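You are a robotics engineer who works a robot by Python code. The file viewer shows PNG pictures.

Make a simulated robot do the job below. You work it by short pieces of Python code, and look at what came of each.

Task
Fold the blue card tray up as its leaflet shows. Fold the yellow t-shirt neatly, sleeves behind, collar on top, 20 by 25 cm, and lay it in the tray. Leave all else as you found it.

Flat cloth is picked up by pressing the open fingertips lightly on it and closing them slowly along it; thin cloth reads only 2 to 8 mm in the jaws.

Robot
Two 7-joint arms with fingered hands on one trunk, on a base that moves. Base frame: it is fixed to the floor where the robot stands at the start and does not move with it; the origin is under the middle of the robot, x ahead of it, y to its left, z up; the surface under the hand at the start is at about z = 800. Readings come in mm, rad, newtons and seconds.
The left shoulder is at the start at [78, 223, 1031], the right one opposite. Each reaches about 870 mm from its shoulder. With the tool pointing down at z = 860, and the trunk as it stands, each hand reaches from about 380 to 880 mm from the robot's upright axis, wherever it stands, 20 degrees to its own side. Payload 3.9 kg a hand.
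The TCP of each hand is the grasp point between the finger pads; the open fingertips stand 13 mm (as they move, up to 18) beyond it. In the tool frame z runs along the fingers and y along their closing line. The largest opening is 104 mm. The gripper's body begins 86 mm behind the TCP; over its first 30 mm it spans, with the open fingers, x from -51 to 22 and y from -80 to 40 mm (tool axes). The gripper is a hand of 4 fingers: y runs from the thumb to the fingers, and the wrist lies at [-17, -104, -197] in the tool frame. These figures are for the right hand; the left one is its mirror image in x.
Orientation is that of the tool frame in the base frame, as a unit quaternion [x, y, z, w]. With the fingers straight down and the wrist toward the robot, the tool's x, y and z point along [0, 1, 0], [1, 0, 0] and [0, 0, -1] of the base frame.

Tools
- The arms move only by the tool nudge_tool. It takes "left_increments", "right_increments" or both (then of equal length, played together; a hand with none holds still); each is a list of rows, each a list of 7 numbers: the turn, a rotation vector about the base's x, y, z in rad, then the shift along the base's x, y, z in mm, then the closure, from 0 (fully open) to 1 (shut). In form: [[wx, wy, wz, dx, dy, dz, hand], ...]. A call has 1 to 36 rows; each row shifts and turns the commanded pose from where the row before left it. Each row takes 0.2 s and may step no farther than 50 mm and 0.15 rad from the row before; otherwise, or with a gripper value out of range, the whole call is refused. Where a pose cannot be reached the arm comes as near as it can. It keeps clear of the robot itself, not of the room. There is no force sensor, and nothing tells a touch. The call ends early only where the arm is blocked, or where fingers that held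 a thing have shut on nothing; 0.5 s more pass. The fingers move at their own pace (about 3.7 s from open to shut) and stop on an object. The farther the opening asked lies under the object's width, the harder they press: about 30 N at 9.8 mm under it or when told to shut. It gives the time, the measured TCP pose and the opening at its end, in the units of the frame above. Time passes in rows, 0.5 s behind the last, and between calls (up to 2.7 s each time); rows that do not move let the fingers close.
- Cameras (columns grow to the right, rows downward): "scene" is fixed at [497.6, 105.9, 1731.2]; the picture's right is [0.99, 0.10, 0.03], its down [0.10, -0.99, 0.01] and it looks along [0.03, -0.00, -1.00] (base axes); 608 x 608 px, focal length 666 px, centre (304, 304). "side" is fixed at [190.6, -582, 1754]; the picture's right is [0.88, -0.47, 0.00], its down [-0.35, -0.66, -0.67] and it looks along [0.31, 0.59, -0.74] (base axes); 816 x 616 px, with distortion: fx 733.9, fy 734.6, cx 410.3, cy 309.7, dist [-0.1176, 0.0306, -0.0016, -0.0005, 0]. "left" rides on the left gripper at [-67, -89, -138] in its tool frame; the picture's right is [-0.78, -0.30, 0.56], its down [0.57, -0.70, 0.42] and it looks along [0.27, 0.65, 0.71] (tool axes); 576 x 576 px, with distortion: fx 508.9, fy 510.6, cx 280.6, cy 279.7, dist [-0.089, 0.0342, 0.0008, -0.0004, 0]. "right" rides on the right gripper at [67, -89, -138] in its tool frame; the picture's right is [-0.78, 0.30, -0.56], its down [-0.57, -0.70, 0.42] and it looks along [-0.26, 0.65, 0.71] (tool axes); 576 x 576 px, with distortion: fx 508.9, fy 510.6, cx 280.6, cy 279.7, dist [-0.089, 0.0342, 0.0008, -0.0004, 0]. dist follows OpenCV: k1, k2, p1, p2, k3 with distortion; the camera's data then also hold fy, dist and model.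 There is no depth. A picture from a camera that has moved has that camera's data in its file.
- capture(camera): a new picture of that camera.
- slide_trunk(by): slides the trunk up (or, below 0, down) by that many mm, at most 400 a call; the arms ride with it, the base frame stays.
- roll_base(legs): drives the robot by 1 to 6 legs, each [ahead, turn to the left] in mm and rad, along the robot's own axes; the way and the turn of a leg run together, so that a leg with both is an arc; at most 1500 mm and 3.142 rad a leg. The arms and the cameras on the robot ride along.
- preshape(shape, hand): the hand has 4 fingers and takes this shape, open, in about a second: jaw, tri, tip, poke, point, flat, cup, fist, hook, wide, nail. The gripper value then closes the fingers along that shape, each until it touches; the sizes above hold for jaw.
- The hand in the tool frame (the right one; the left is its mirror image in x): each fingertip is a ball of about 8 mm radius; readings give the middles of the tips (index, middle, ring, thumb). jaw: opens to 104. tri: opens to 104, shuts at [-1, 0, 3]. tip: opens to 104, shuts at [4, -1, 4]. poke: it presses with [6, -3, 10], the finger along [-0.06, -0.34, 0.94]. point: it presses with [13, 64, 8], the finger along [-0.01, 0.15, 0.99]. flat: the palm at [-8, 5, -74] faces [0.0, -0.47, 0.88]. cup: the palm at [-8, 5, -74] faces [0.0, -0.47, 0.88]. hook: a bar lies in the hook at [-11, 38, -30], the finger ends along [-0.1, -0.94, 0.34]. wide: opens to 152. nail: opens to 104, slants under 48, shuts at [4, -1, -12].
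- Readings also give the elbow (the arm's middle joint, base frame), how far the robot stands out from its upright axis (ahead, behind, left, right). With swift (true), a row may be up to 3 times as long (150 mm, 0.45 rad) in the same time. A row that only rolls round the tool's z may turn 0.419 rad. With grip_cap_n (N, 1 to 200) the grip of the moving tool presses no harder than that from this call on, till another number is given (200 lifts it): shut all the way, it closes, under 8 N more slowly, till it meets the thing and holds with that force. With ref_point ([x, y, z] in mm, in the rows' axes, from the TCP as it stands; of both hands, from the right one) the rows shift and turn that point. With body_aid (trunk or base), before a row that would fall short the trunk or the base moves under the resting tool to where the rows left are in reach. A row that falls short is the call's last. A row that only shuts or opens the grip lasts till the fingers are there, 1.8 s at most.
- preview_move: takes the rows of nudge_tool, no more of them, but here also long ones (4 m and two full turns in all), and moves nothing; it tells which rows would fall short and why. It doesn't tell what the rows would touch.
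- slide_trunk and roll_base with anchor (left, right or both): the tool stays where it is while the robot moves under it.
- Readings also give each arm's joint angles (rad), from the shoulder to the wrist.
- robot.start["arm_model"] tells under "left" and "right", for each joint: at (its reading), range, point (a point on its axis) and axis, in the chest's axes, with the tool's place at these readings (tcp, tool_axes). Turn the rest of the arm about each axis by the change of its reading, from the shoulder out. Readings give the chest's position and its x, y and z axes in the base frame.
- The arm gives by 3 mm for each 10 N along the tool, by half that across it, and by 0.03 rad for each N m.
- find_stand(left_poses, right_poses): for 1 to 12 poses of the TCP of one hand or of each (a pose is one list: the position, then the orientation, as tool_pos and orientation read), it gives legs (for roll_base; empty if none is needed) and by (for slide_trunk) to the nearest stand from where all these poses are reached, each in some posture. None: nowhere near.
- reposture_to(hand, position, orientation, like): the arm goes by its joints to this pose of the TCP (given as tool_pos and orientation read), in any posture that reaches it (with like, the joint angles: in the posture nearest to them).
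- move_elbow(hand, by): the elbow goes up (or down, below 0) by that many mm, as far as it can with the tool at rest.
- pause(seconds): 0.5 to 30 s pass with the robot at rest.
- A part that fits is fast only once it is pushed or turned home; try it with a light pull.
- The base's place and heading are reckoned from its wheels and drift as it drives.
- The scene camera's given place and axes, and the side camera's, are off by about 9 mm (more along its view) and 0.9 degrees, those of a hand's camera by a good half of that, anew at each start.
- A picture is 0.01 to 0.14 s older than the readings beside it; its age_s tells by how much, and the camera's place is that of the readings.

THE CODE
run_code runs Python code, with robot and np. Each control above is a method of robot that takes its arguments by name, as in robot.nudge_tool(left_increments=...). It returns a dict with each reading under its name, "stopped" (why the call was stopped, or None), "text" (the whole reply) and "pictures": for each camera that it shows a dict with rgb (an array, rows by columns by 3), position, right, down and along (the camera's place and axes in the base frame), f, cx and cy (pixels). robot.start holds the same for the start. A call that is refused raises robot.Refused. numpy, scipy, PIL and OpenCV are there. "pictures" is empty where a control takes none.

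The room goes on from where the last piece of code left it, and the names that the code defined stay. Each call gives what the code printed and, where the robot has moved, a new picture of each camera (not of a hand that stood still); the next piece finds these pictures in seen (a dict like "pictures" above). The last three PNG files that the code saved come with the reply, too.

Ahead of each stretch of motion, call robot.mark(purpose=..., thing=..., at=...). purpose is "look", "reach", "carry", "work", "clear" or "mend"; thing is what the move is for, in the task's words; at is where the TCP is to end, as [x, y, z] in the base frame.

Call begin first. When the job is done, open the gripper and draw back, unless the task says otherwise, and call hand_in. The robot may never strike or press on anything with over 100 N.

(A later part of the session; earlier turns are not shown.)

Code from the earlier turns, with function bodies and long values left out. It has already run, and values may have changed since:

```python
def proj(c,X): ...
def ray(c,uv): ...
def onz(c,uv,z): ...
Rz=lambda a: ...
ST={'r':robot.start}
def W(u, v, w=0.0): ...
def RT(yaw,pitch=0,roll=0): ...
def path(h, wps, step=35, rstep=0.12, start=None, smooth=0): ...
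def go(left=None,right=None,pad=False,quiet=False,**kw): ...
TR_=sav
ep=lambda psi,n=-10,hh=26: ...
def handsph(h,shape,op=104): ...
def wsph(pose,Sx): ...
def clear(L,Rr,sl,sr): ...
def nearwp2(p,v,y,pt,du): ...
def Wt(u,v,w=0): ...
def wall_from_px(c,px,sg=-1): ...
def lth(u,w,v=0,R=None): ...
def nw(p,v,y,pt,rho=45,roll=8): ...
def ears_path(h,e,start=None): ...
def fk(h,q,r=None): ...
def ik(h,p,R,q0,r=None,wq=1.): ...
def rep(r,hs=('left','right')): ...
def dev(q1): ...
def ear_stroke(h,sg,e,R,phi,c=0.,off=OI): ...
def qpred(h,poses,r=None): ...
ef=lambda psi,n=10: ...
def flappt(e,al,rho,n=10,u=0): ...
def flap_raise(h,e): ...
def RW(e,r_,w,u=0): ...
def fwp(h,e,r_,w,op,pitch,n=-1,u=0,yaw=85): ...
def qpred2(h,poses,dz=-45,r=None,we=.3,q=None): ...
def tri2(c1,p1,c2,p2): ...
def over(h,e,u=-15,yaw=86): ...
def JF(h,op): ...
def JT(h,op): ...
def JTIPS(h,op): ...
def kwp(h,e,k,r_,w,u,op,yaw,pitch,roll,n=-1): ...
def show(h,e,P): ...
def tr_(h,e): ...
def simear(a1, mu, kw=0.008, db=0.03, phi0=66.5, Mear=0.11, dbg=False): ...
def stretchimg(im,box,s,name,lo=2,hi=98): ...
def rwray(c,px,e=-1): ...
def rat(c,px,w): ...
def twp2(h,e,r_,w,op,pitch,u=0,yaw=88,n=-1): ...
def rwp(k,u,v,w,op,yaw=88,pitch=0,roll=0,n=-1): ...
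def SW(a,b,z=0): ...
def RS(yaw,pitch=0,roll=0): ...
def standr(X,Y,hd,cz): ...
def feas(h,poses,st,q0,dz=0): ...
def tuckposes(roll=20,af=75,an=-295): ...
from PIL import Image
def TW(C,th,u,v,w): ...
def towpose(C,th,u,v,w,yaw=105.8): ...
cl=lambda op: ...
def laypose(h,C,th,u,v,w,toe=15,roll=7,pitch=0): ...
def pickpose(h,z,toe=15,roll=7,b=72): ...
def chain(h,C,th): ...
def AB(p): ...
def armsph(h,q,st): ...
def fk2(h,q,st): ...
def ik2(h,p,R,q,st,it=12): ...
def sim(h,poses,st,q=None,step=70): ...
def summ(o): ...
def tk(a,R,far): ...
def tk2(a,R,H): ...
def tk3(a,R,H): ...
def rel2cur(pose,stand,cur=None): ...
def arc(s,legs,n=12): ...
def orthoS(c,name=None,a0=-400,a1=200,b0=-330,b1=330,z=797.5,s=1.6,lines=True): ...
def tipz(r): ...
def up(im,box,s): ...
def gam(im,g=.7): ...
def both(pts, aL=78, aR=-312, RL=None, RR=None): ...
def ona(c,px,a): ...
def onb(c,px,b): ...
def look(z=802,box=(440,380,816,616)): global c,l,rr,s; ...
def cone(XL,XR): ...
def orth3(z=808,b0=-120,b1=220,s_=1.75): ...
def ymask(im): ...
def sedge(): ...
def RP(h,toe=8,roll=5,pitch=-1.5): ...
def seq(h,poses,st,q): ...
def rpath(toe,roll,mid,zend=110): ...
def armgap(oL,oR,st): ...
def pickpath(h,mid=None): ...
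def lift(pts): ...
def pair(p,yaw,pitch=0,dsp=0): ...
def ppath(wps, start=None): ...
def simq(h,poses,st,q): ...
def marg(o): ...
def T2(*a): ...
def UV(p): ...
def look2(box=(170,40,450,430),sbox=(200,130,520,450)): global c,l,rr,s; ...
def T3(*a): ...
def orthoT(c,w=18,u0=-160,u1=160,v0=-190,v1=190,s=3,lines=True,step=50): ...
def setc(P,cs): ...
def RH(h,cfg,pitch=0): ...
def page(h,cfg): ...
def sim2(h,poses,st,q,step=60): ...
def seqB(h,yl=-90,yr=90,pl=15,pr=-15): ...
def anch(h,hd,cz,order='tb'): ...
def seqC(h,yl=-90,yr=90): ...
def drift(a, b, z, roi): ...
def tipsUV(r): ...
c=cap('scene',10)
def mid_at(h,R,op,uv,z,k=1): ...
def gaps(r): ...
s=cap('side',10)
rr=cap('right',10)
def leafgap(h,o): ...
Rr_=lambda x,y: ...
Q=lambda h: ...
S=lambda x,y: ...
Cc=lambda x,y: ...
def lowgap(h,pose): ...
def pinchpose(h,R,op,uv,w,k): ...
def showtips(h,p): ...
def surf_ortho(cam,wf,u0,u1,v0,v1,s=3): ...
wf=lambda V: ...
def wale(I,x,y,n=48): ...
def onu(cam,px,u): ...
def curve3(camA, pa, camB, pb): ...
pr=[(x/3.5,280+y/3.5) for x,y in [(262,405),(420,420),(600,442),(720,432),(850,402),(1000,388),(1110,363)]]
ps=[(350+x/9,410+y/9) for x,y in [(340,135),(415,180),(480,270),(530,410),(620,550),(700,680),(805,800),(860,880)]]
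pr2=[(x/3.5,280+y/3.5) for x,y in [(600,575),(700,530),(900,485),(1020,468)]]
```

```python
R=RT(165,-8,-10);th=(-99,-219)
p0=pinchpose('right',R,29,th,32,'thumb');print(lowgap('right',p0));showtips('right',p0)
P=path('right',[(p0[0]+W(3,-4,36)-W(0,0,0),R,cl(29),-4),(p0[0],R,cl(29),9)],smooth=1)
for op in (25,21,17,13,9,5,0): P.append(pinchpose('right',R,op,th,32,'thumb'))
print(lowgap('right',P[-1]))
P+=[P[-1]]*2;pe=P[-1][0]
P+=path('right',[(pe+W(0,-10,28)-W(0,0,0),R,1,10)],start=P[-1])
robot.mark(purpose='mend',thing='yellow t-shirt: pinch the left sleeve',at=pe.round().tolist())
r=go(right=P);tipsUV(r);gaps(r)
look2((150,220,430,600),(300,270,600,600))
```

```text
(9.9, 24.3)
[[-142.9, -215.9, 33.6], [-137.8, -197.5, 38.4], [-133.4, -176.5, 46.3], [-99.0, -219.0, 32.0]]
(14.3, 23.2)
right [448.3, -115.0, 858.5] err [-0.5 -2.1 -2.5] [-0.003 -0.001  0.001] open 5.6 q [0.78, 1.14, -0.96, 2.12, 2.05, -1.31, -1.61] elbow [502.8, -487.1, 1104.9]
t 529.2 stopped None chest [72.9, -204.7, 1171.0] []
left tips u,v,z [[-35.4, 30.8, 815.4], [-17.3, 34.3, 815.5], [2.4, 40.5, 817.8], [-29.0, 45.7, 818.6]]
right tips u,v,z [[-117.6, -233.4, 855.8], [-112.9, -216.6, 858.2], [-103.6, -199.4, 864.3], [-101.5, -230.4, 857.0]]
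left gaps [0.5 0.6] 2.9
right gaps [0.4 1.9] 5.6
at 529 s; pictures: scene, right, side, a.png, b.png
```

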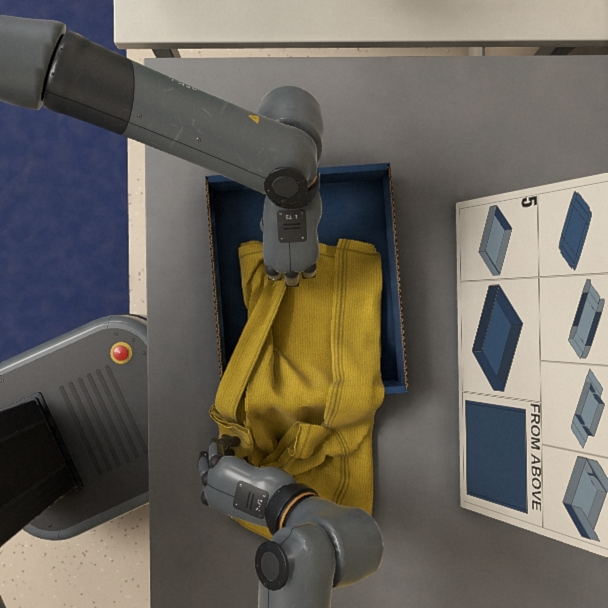

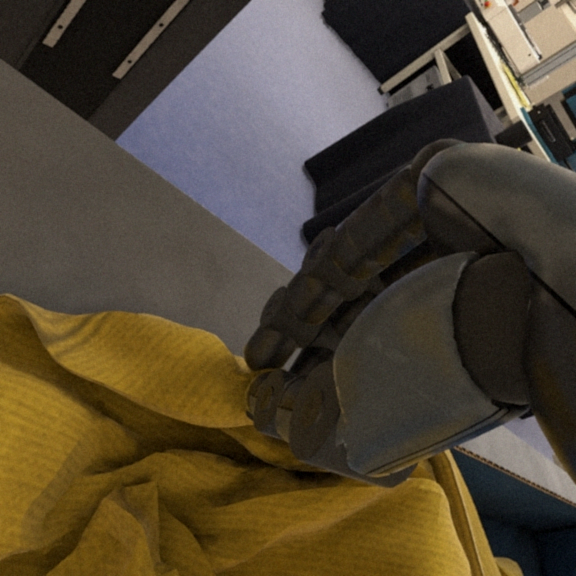

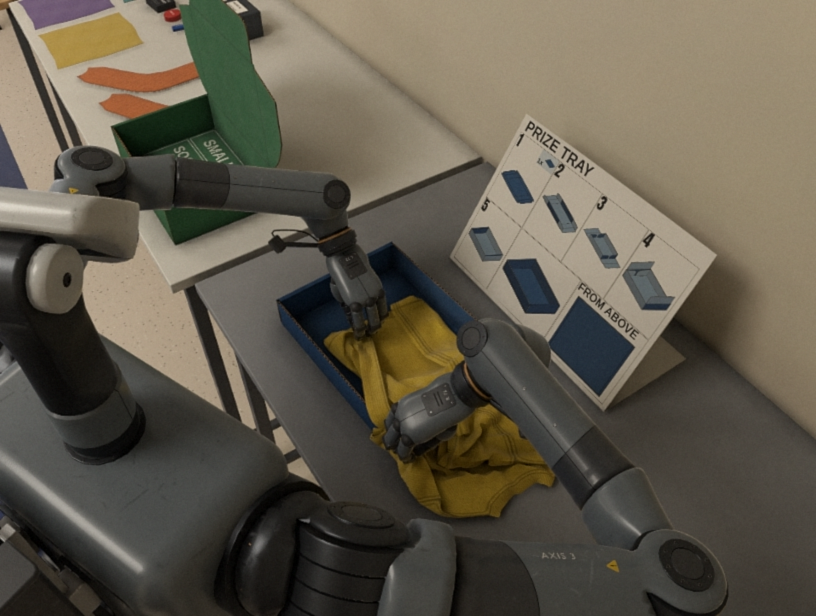

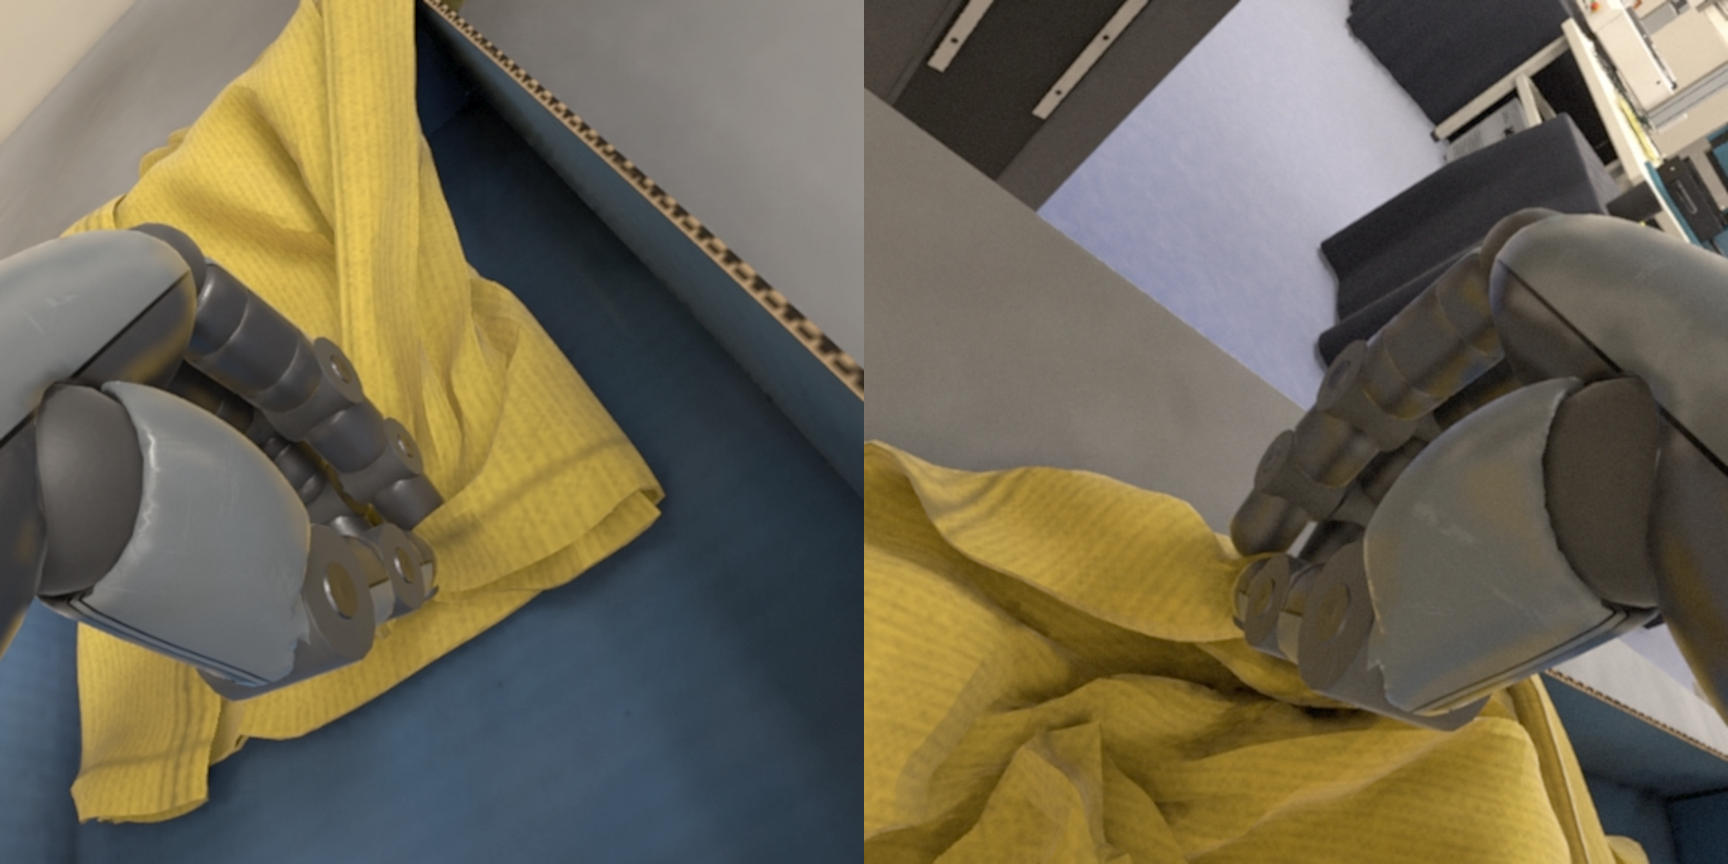

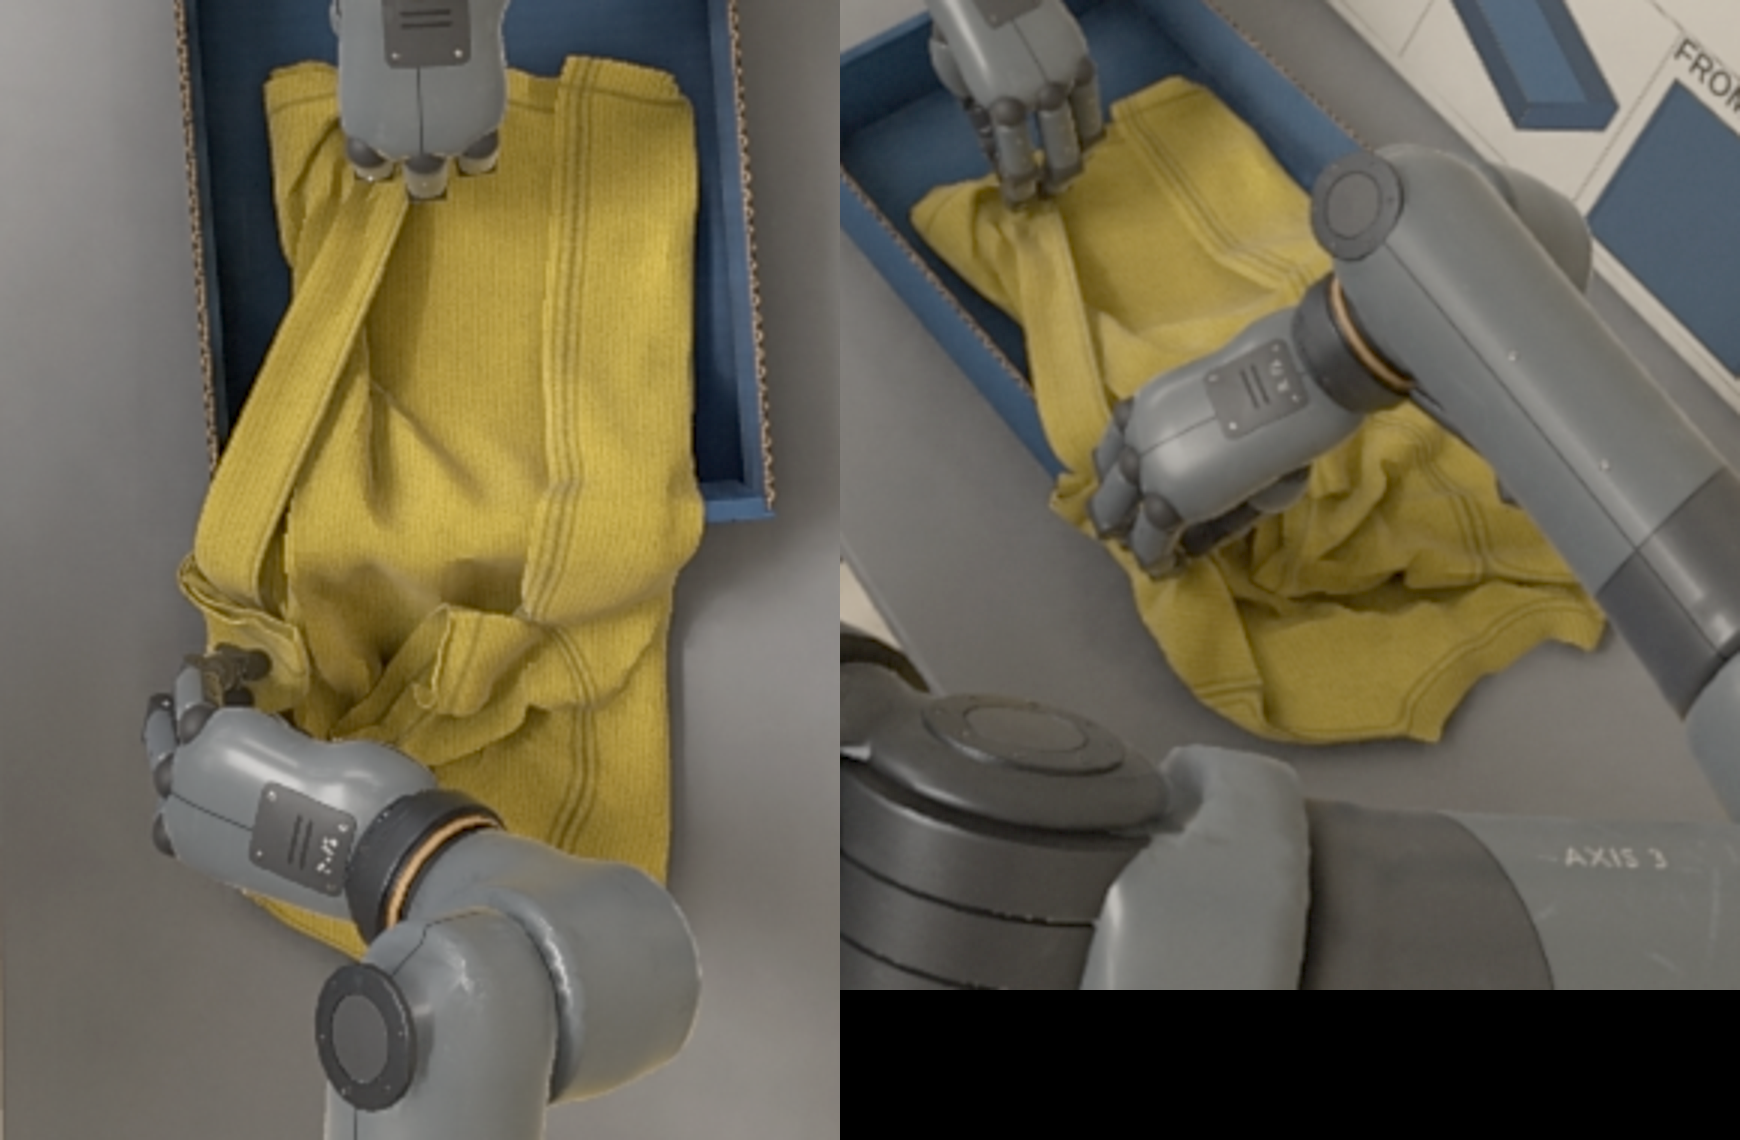

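```python
P=path('right',[(W(-122,-248,100),RT(155,-8,-8),1,14),(W(-112,-266,138),RT(145,-8,-5),1,14)],smooth=1)
o=simq('right',P,ST['r'],Q('right'));print(o[-1].round(2),o[:,7].max())
robot.mark(purpose='mend',thing='yellow t-shirt: fold the left sleeve behind',at=W(-112,-266,138).round().tolist())
r=go(right=P);gaps(r)
look2((150,220,430,600),(300,270,600,600))
```

```text
[ 0.76  1.47 -0.78  2.33  2.25 -1.17 -1.33  0.  ] 0.0006664331473095624
right [448.0, -153.3, 932.6] err [-0.8 -1.4 -2.8] [-0.    -0.     0.002] open 5.6 q [0.73, 1.47, -0.76, 2.33, 2.24, -1.17, -1.33] elbow [473.0, -549.0, 1172.0]
t 531.3 stopped None chest [73.0, -204.7, 1171.0] []
left gaps [0.5 0.6] 2.9
right gaps [0.4 1.9] 5.6
at 532 s; pictures: scene, right, side, a.png, b.png
```

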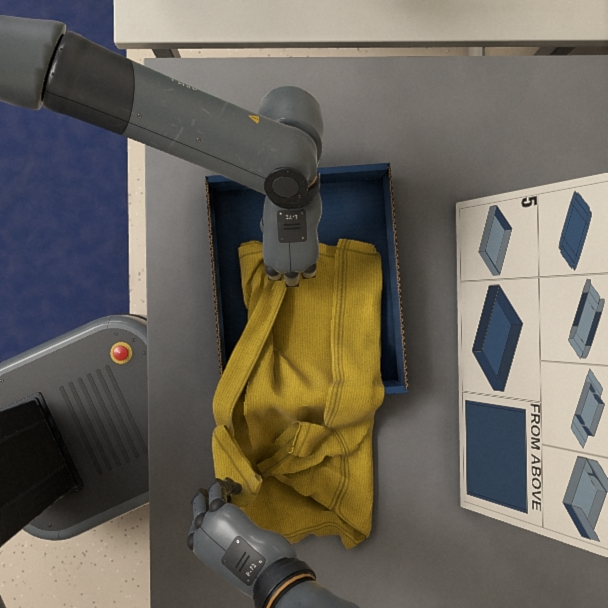

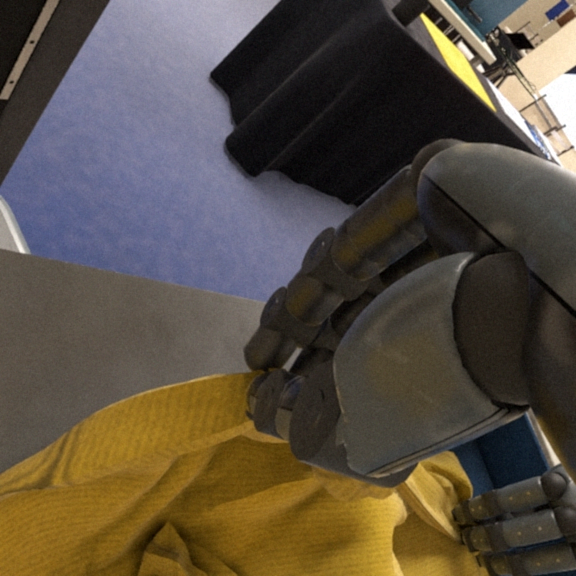

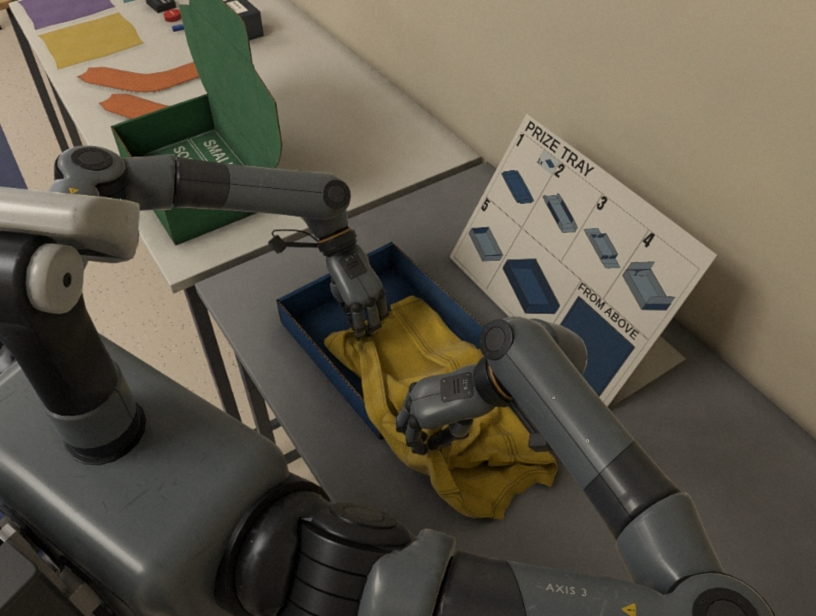

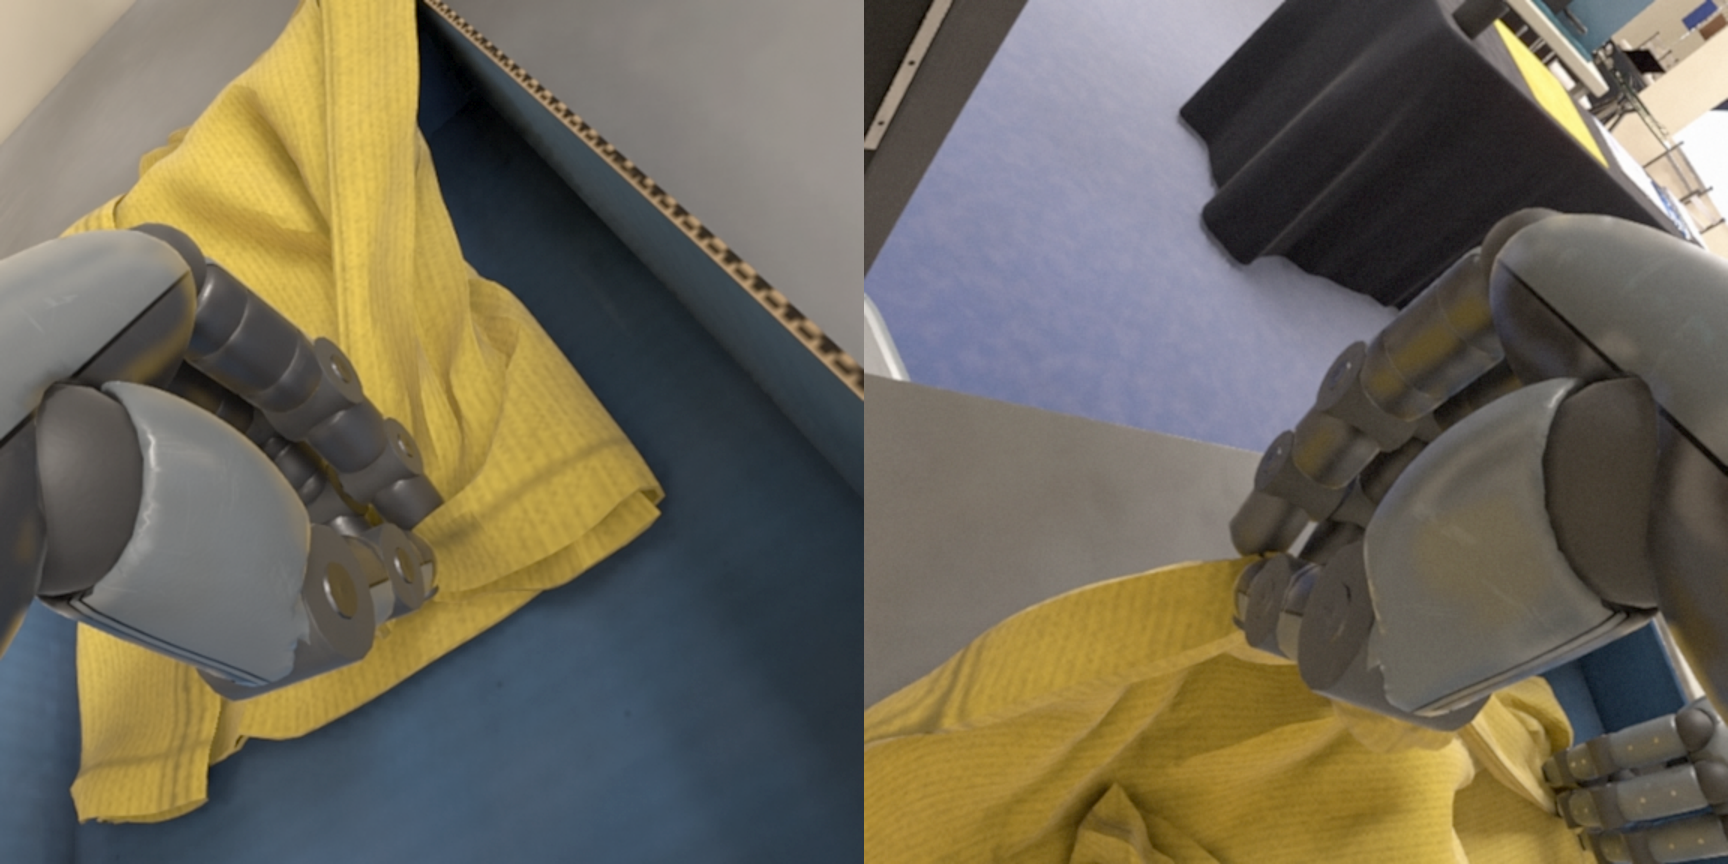

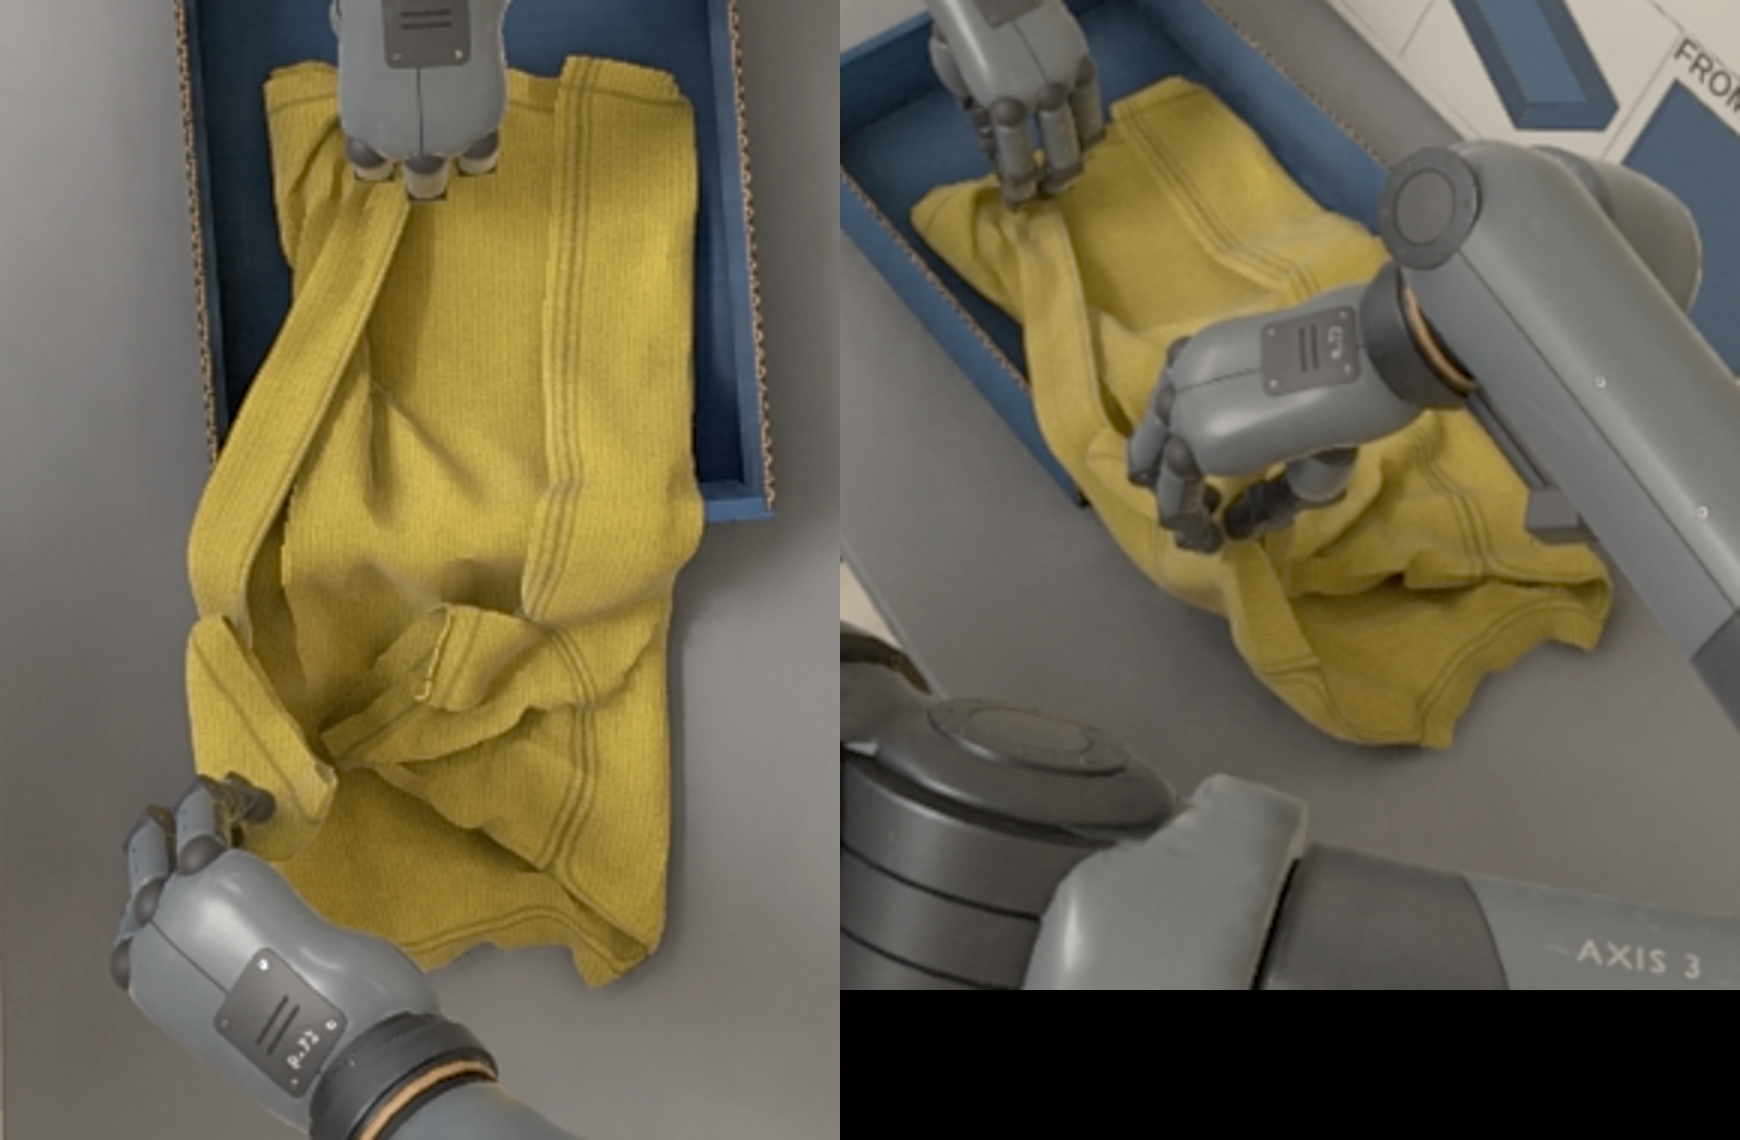

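```python
P=path('right',[(W(-62,-274,134),RT(135,-8,-3),1,16),(W(-12,-282,108),RT(124,-8,0),1,16)],smooth=1)
o=simq('right',P,ST['r'],Q('right'));print(o[-1].round(2),o[:,7].max())
robot.mark(purpose='mend',thing='yellow t-shirt: fold the left sleeve behind',at=W(-12,-282,108).round().tolist())
r=go(right=P);gaps(r)
look2((150,220,430,600),(300,270,600,600))
Image.fromarray(gam(orthoT(c,25,-190,150,-400,80,s=2.6,step=20))).save('c.png')
```

```text
[ 0.73  1.41 -0.81  2.04  2.2  -1.13 -1.22  0.  ] 0.00030625031947414217
right [550.3, -157.1, 902.4] err [ 0.2 -2.4 -3. ] [ 0.002 -0.001  0.001] open 5.6 q [0.74, 1.42, -0.83, 2.04, 2.21, -1.12, -1.24] elbow [478.1, -541.1, 1160.1]
t 533.8 stopped None chest [73.0, -204.9, 1169.8] []
left gaps [0.5 0.6] 2.9
right gaps [0.4 1.9] 5.6
at 534 s; pictures: scene, right, side, a.png, b.png, c.png
```

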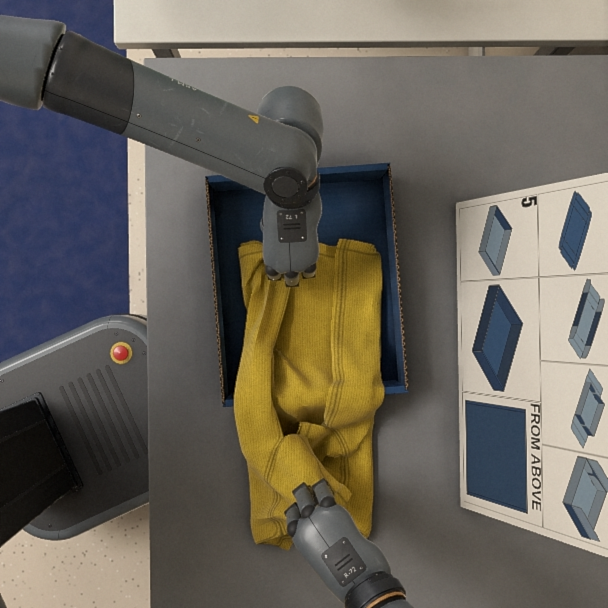

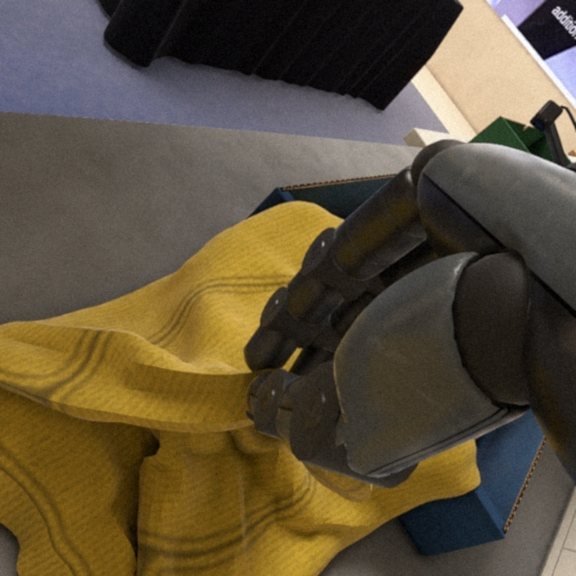

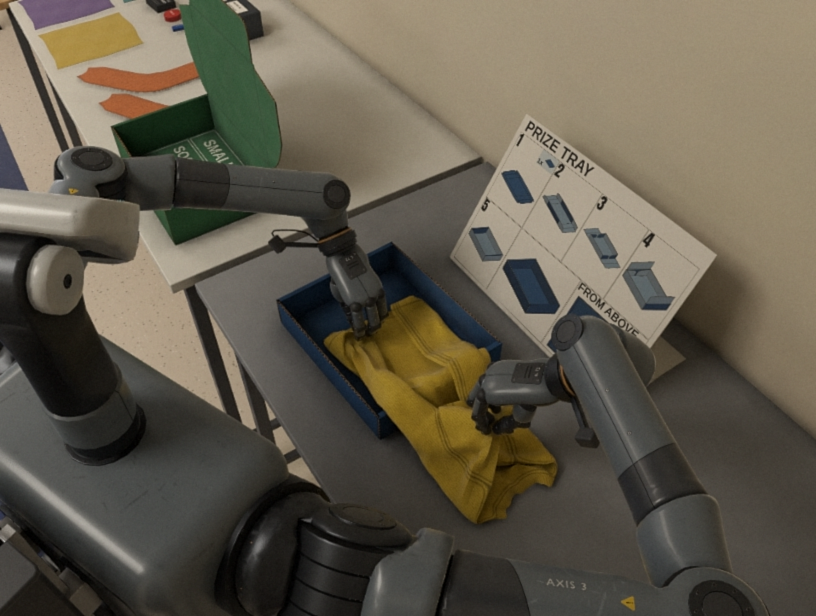

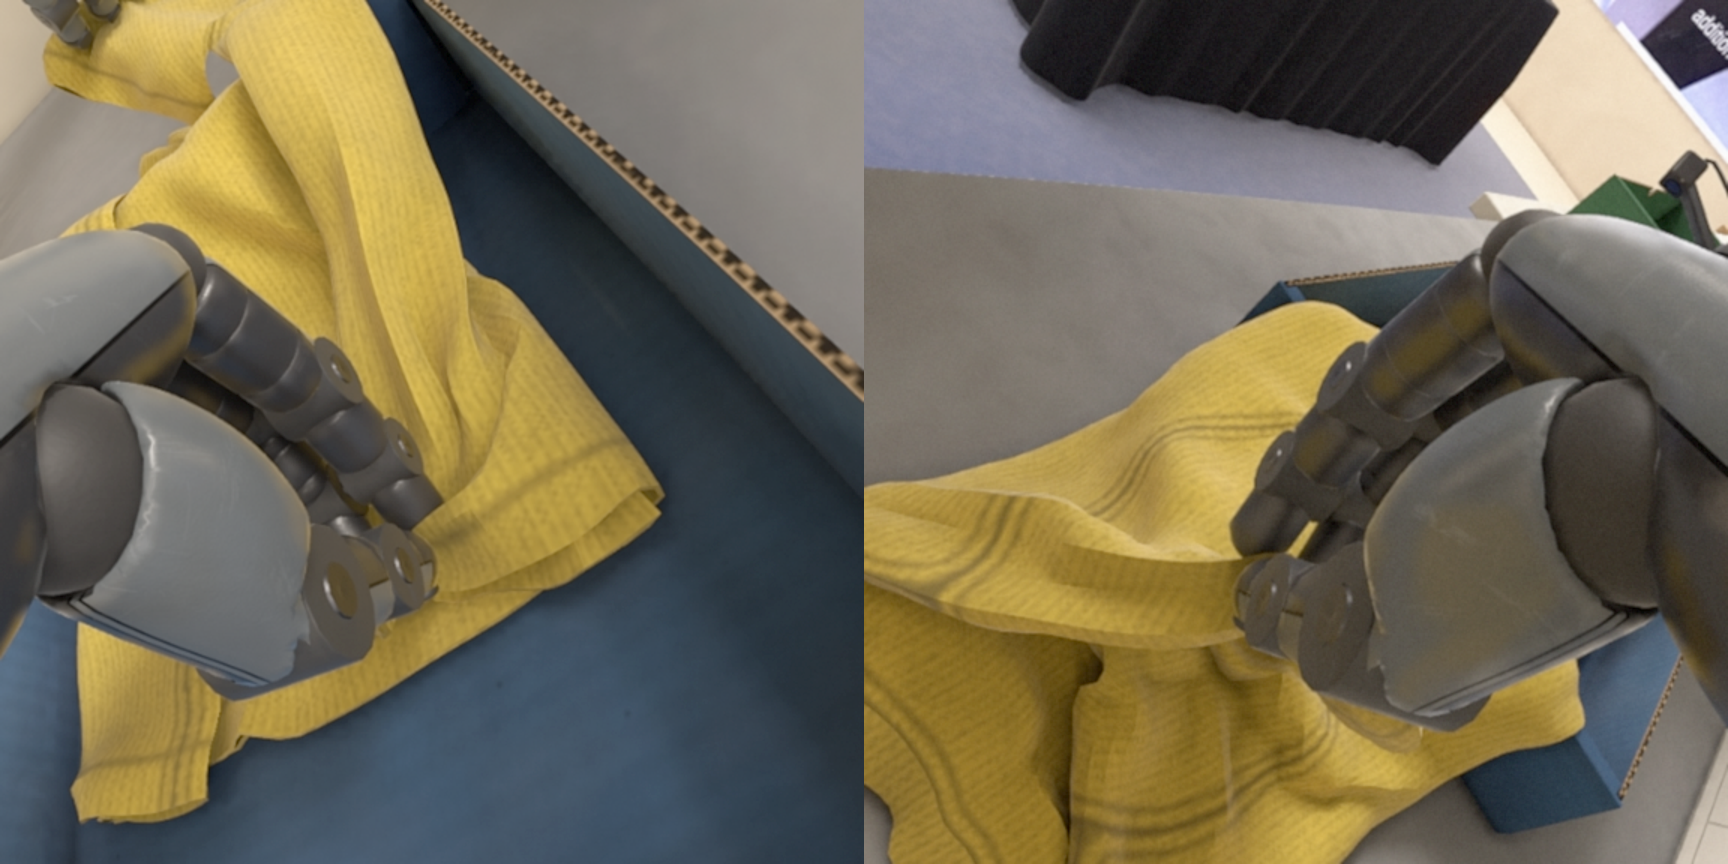

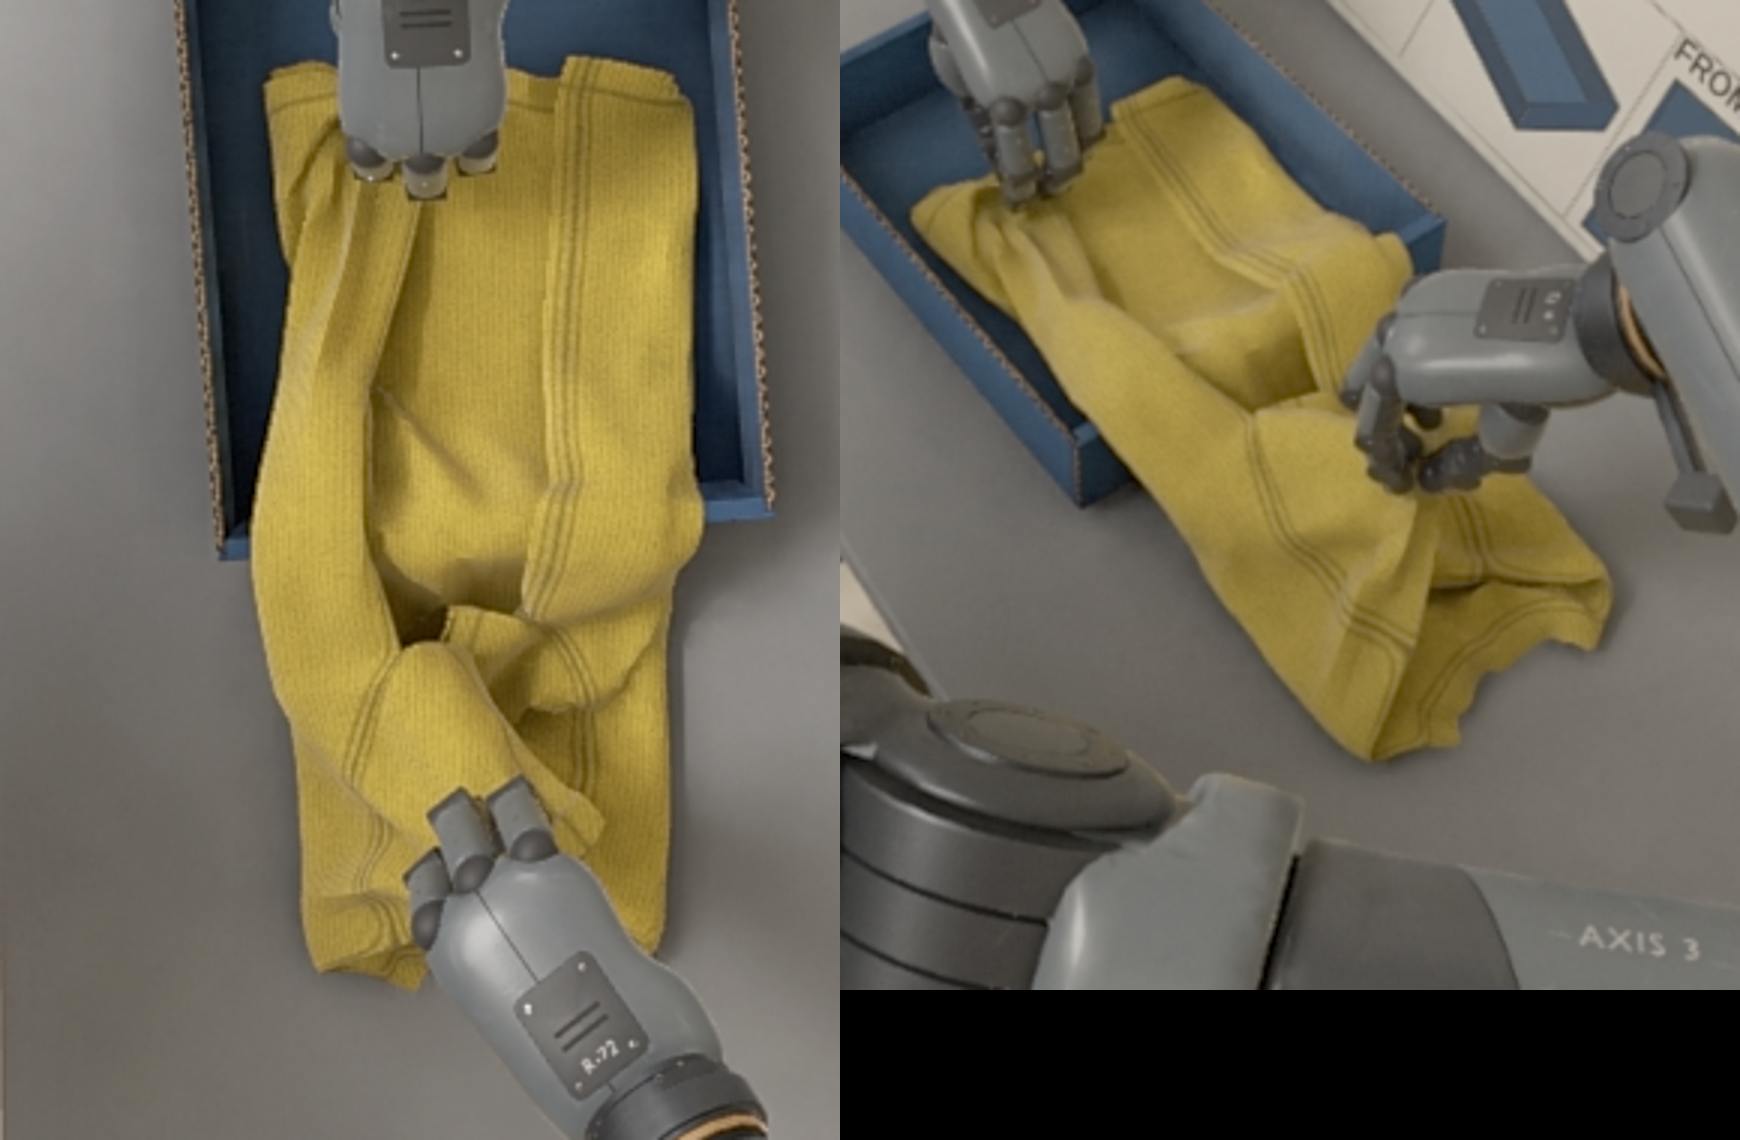

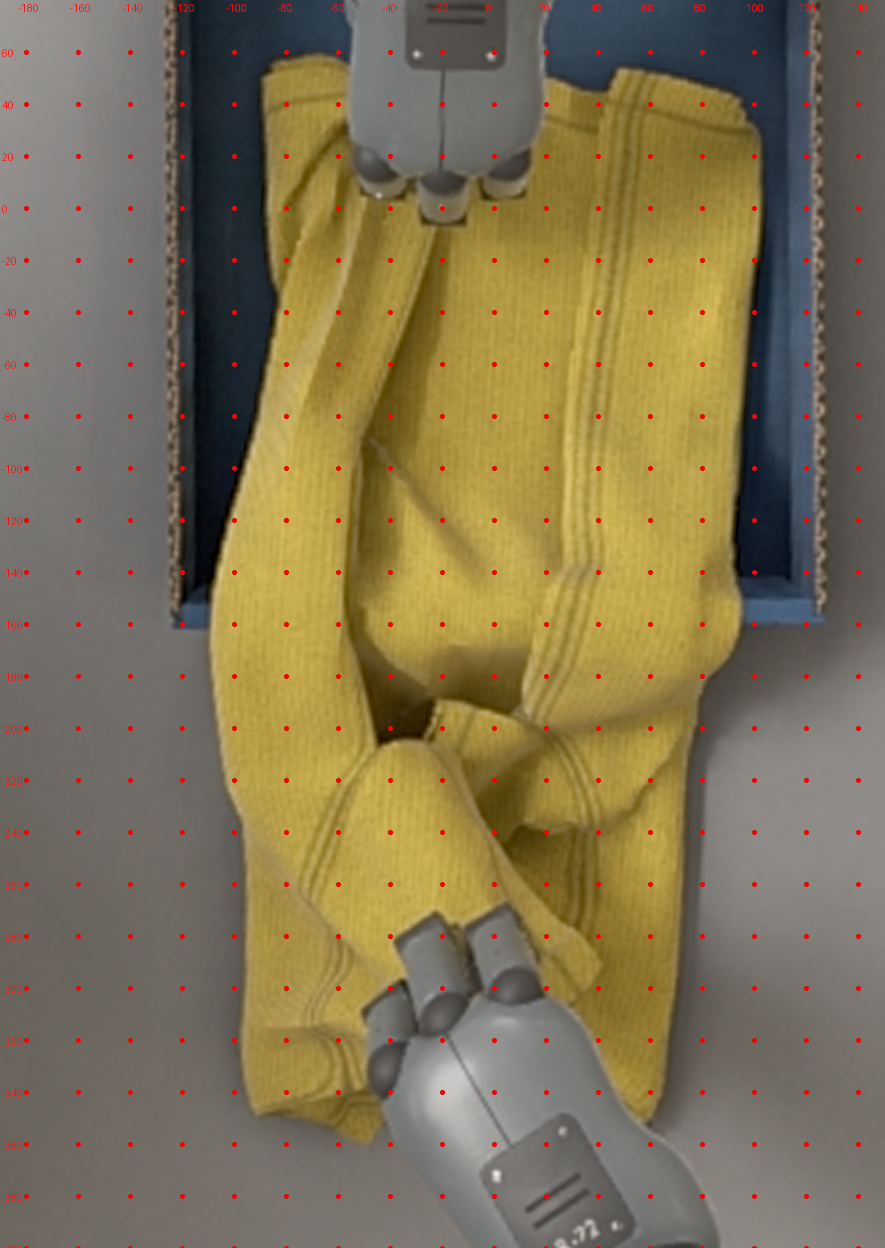

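```python
P=path('right',[(W(16,-276,80),RT(124,-8,0),1,14),(W(32,-270,44),RT(124,-8,0),1,12)],smooth=1)
robot.mark(purpose='mend',thing='yellow t-shirt: fold the left sleeve behind',at=W(32,-270,44).round().tolist())
r=go(right=P);gaps(r)
look2((150,220,430,600),(300,270,600,600))
Image.fromarray(gam(orthoT(c,25,-190,150,-400,80,s=2.6,step=20))).save('c.png')
```

```text
right [592.5, -139.5, 838.3] err [ 0.4 -2.4 -3.1] [ 0.002 -0.001  0.004] open 5.6 q [0.74, 1.21, -0.9, 1.78, 2.1, -1.16, -1.34] elbow [496.0, -504.2, 1111.8]
t 535.8 stopped None chest [73.0, -204.9, 1169.8] []
left gaps [0.5 0.6] 2.9
right gaps [0.4 1.9] 5.6
at 536 s; pictures: scene, right, side, a.png, b.png, c.png
```

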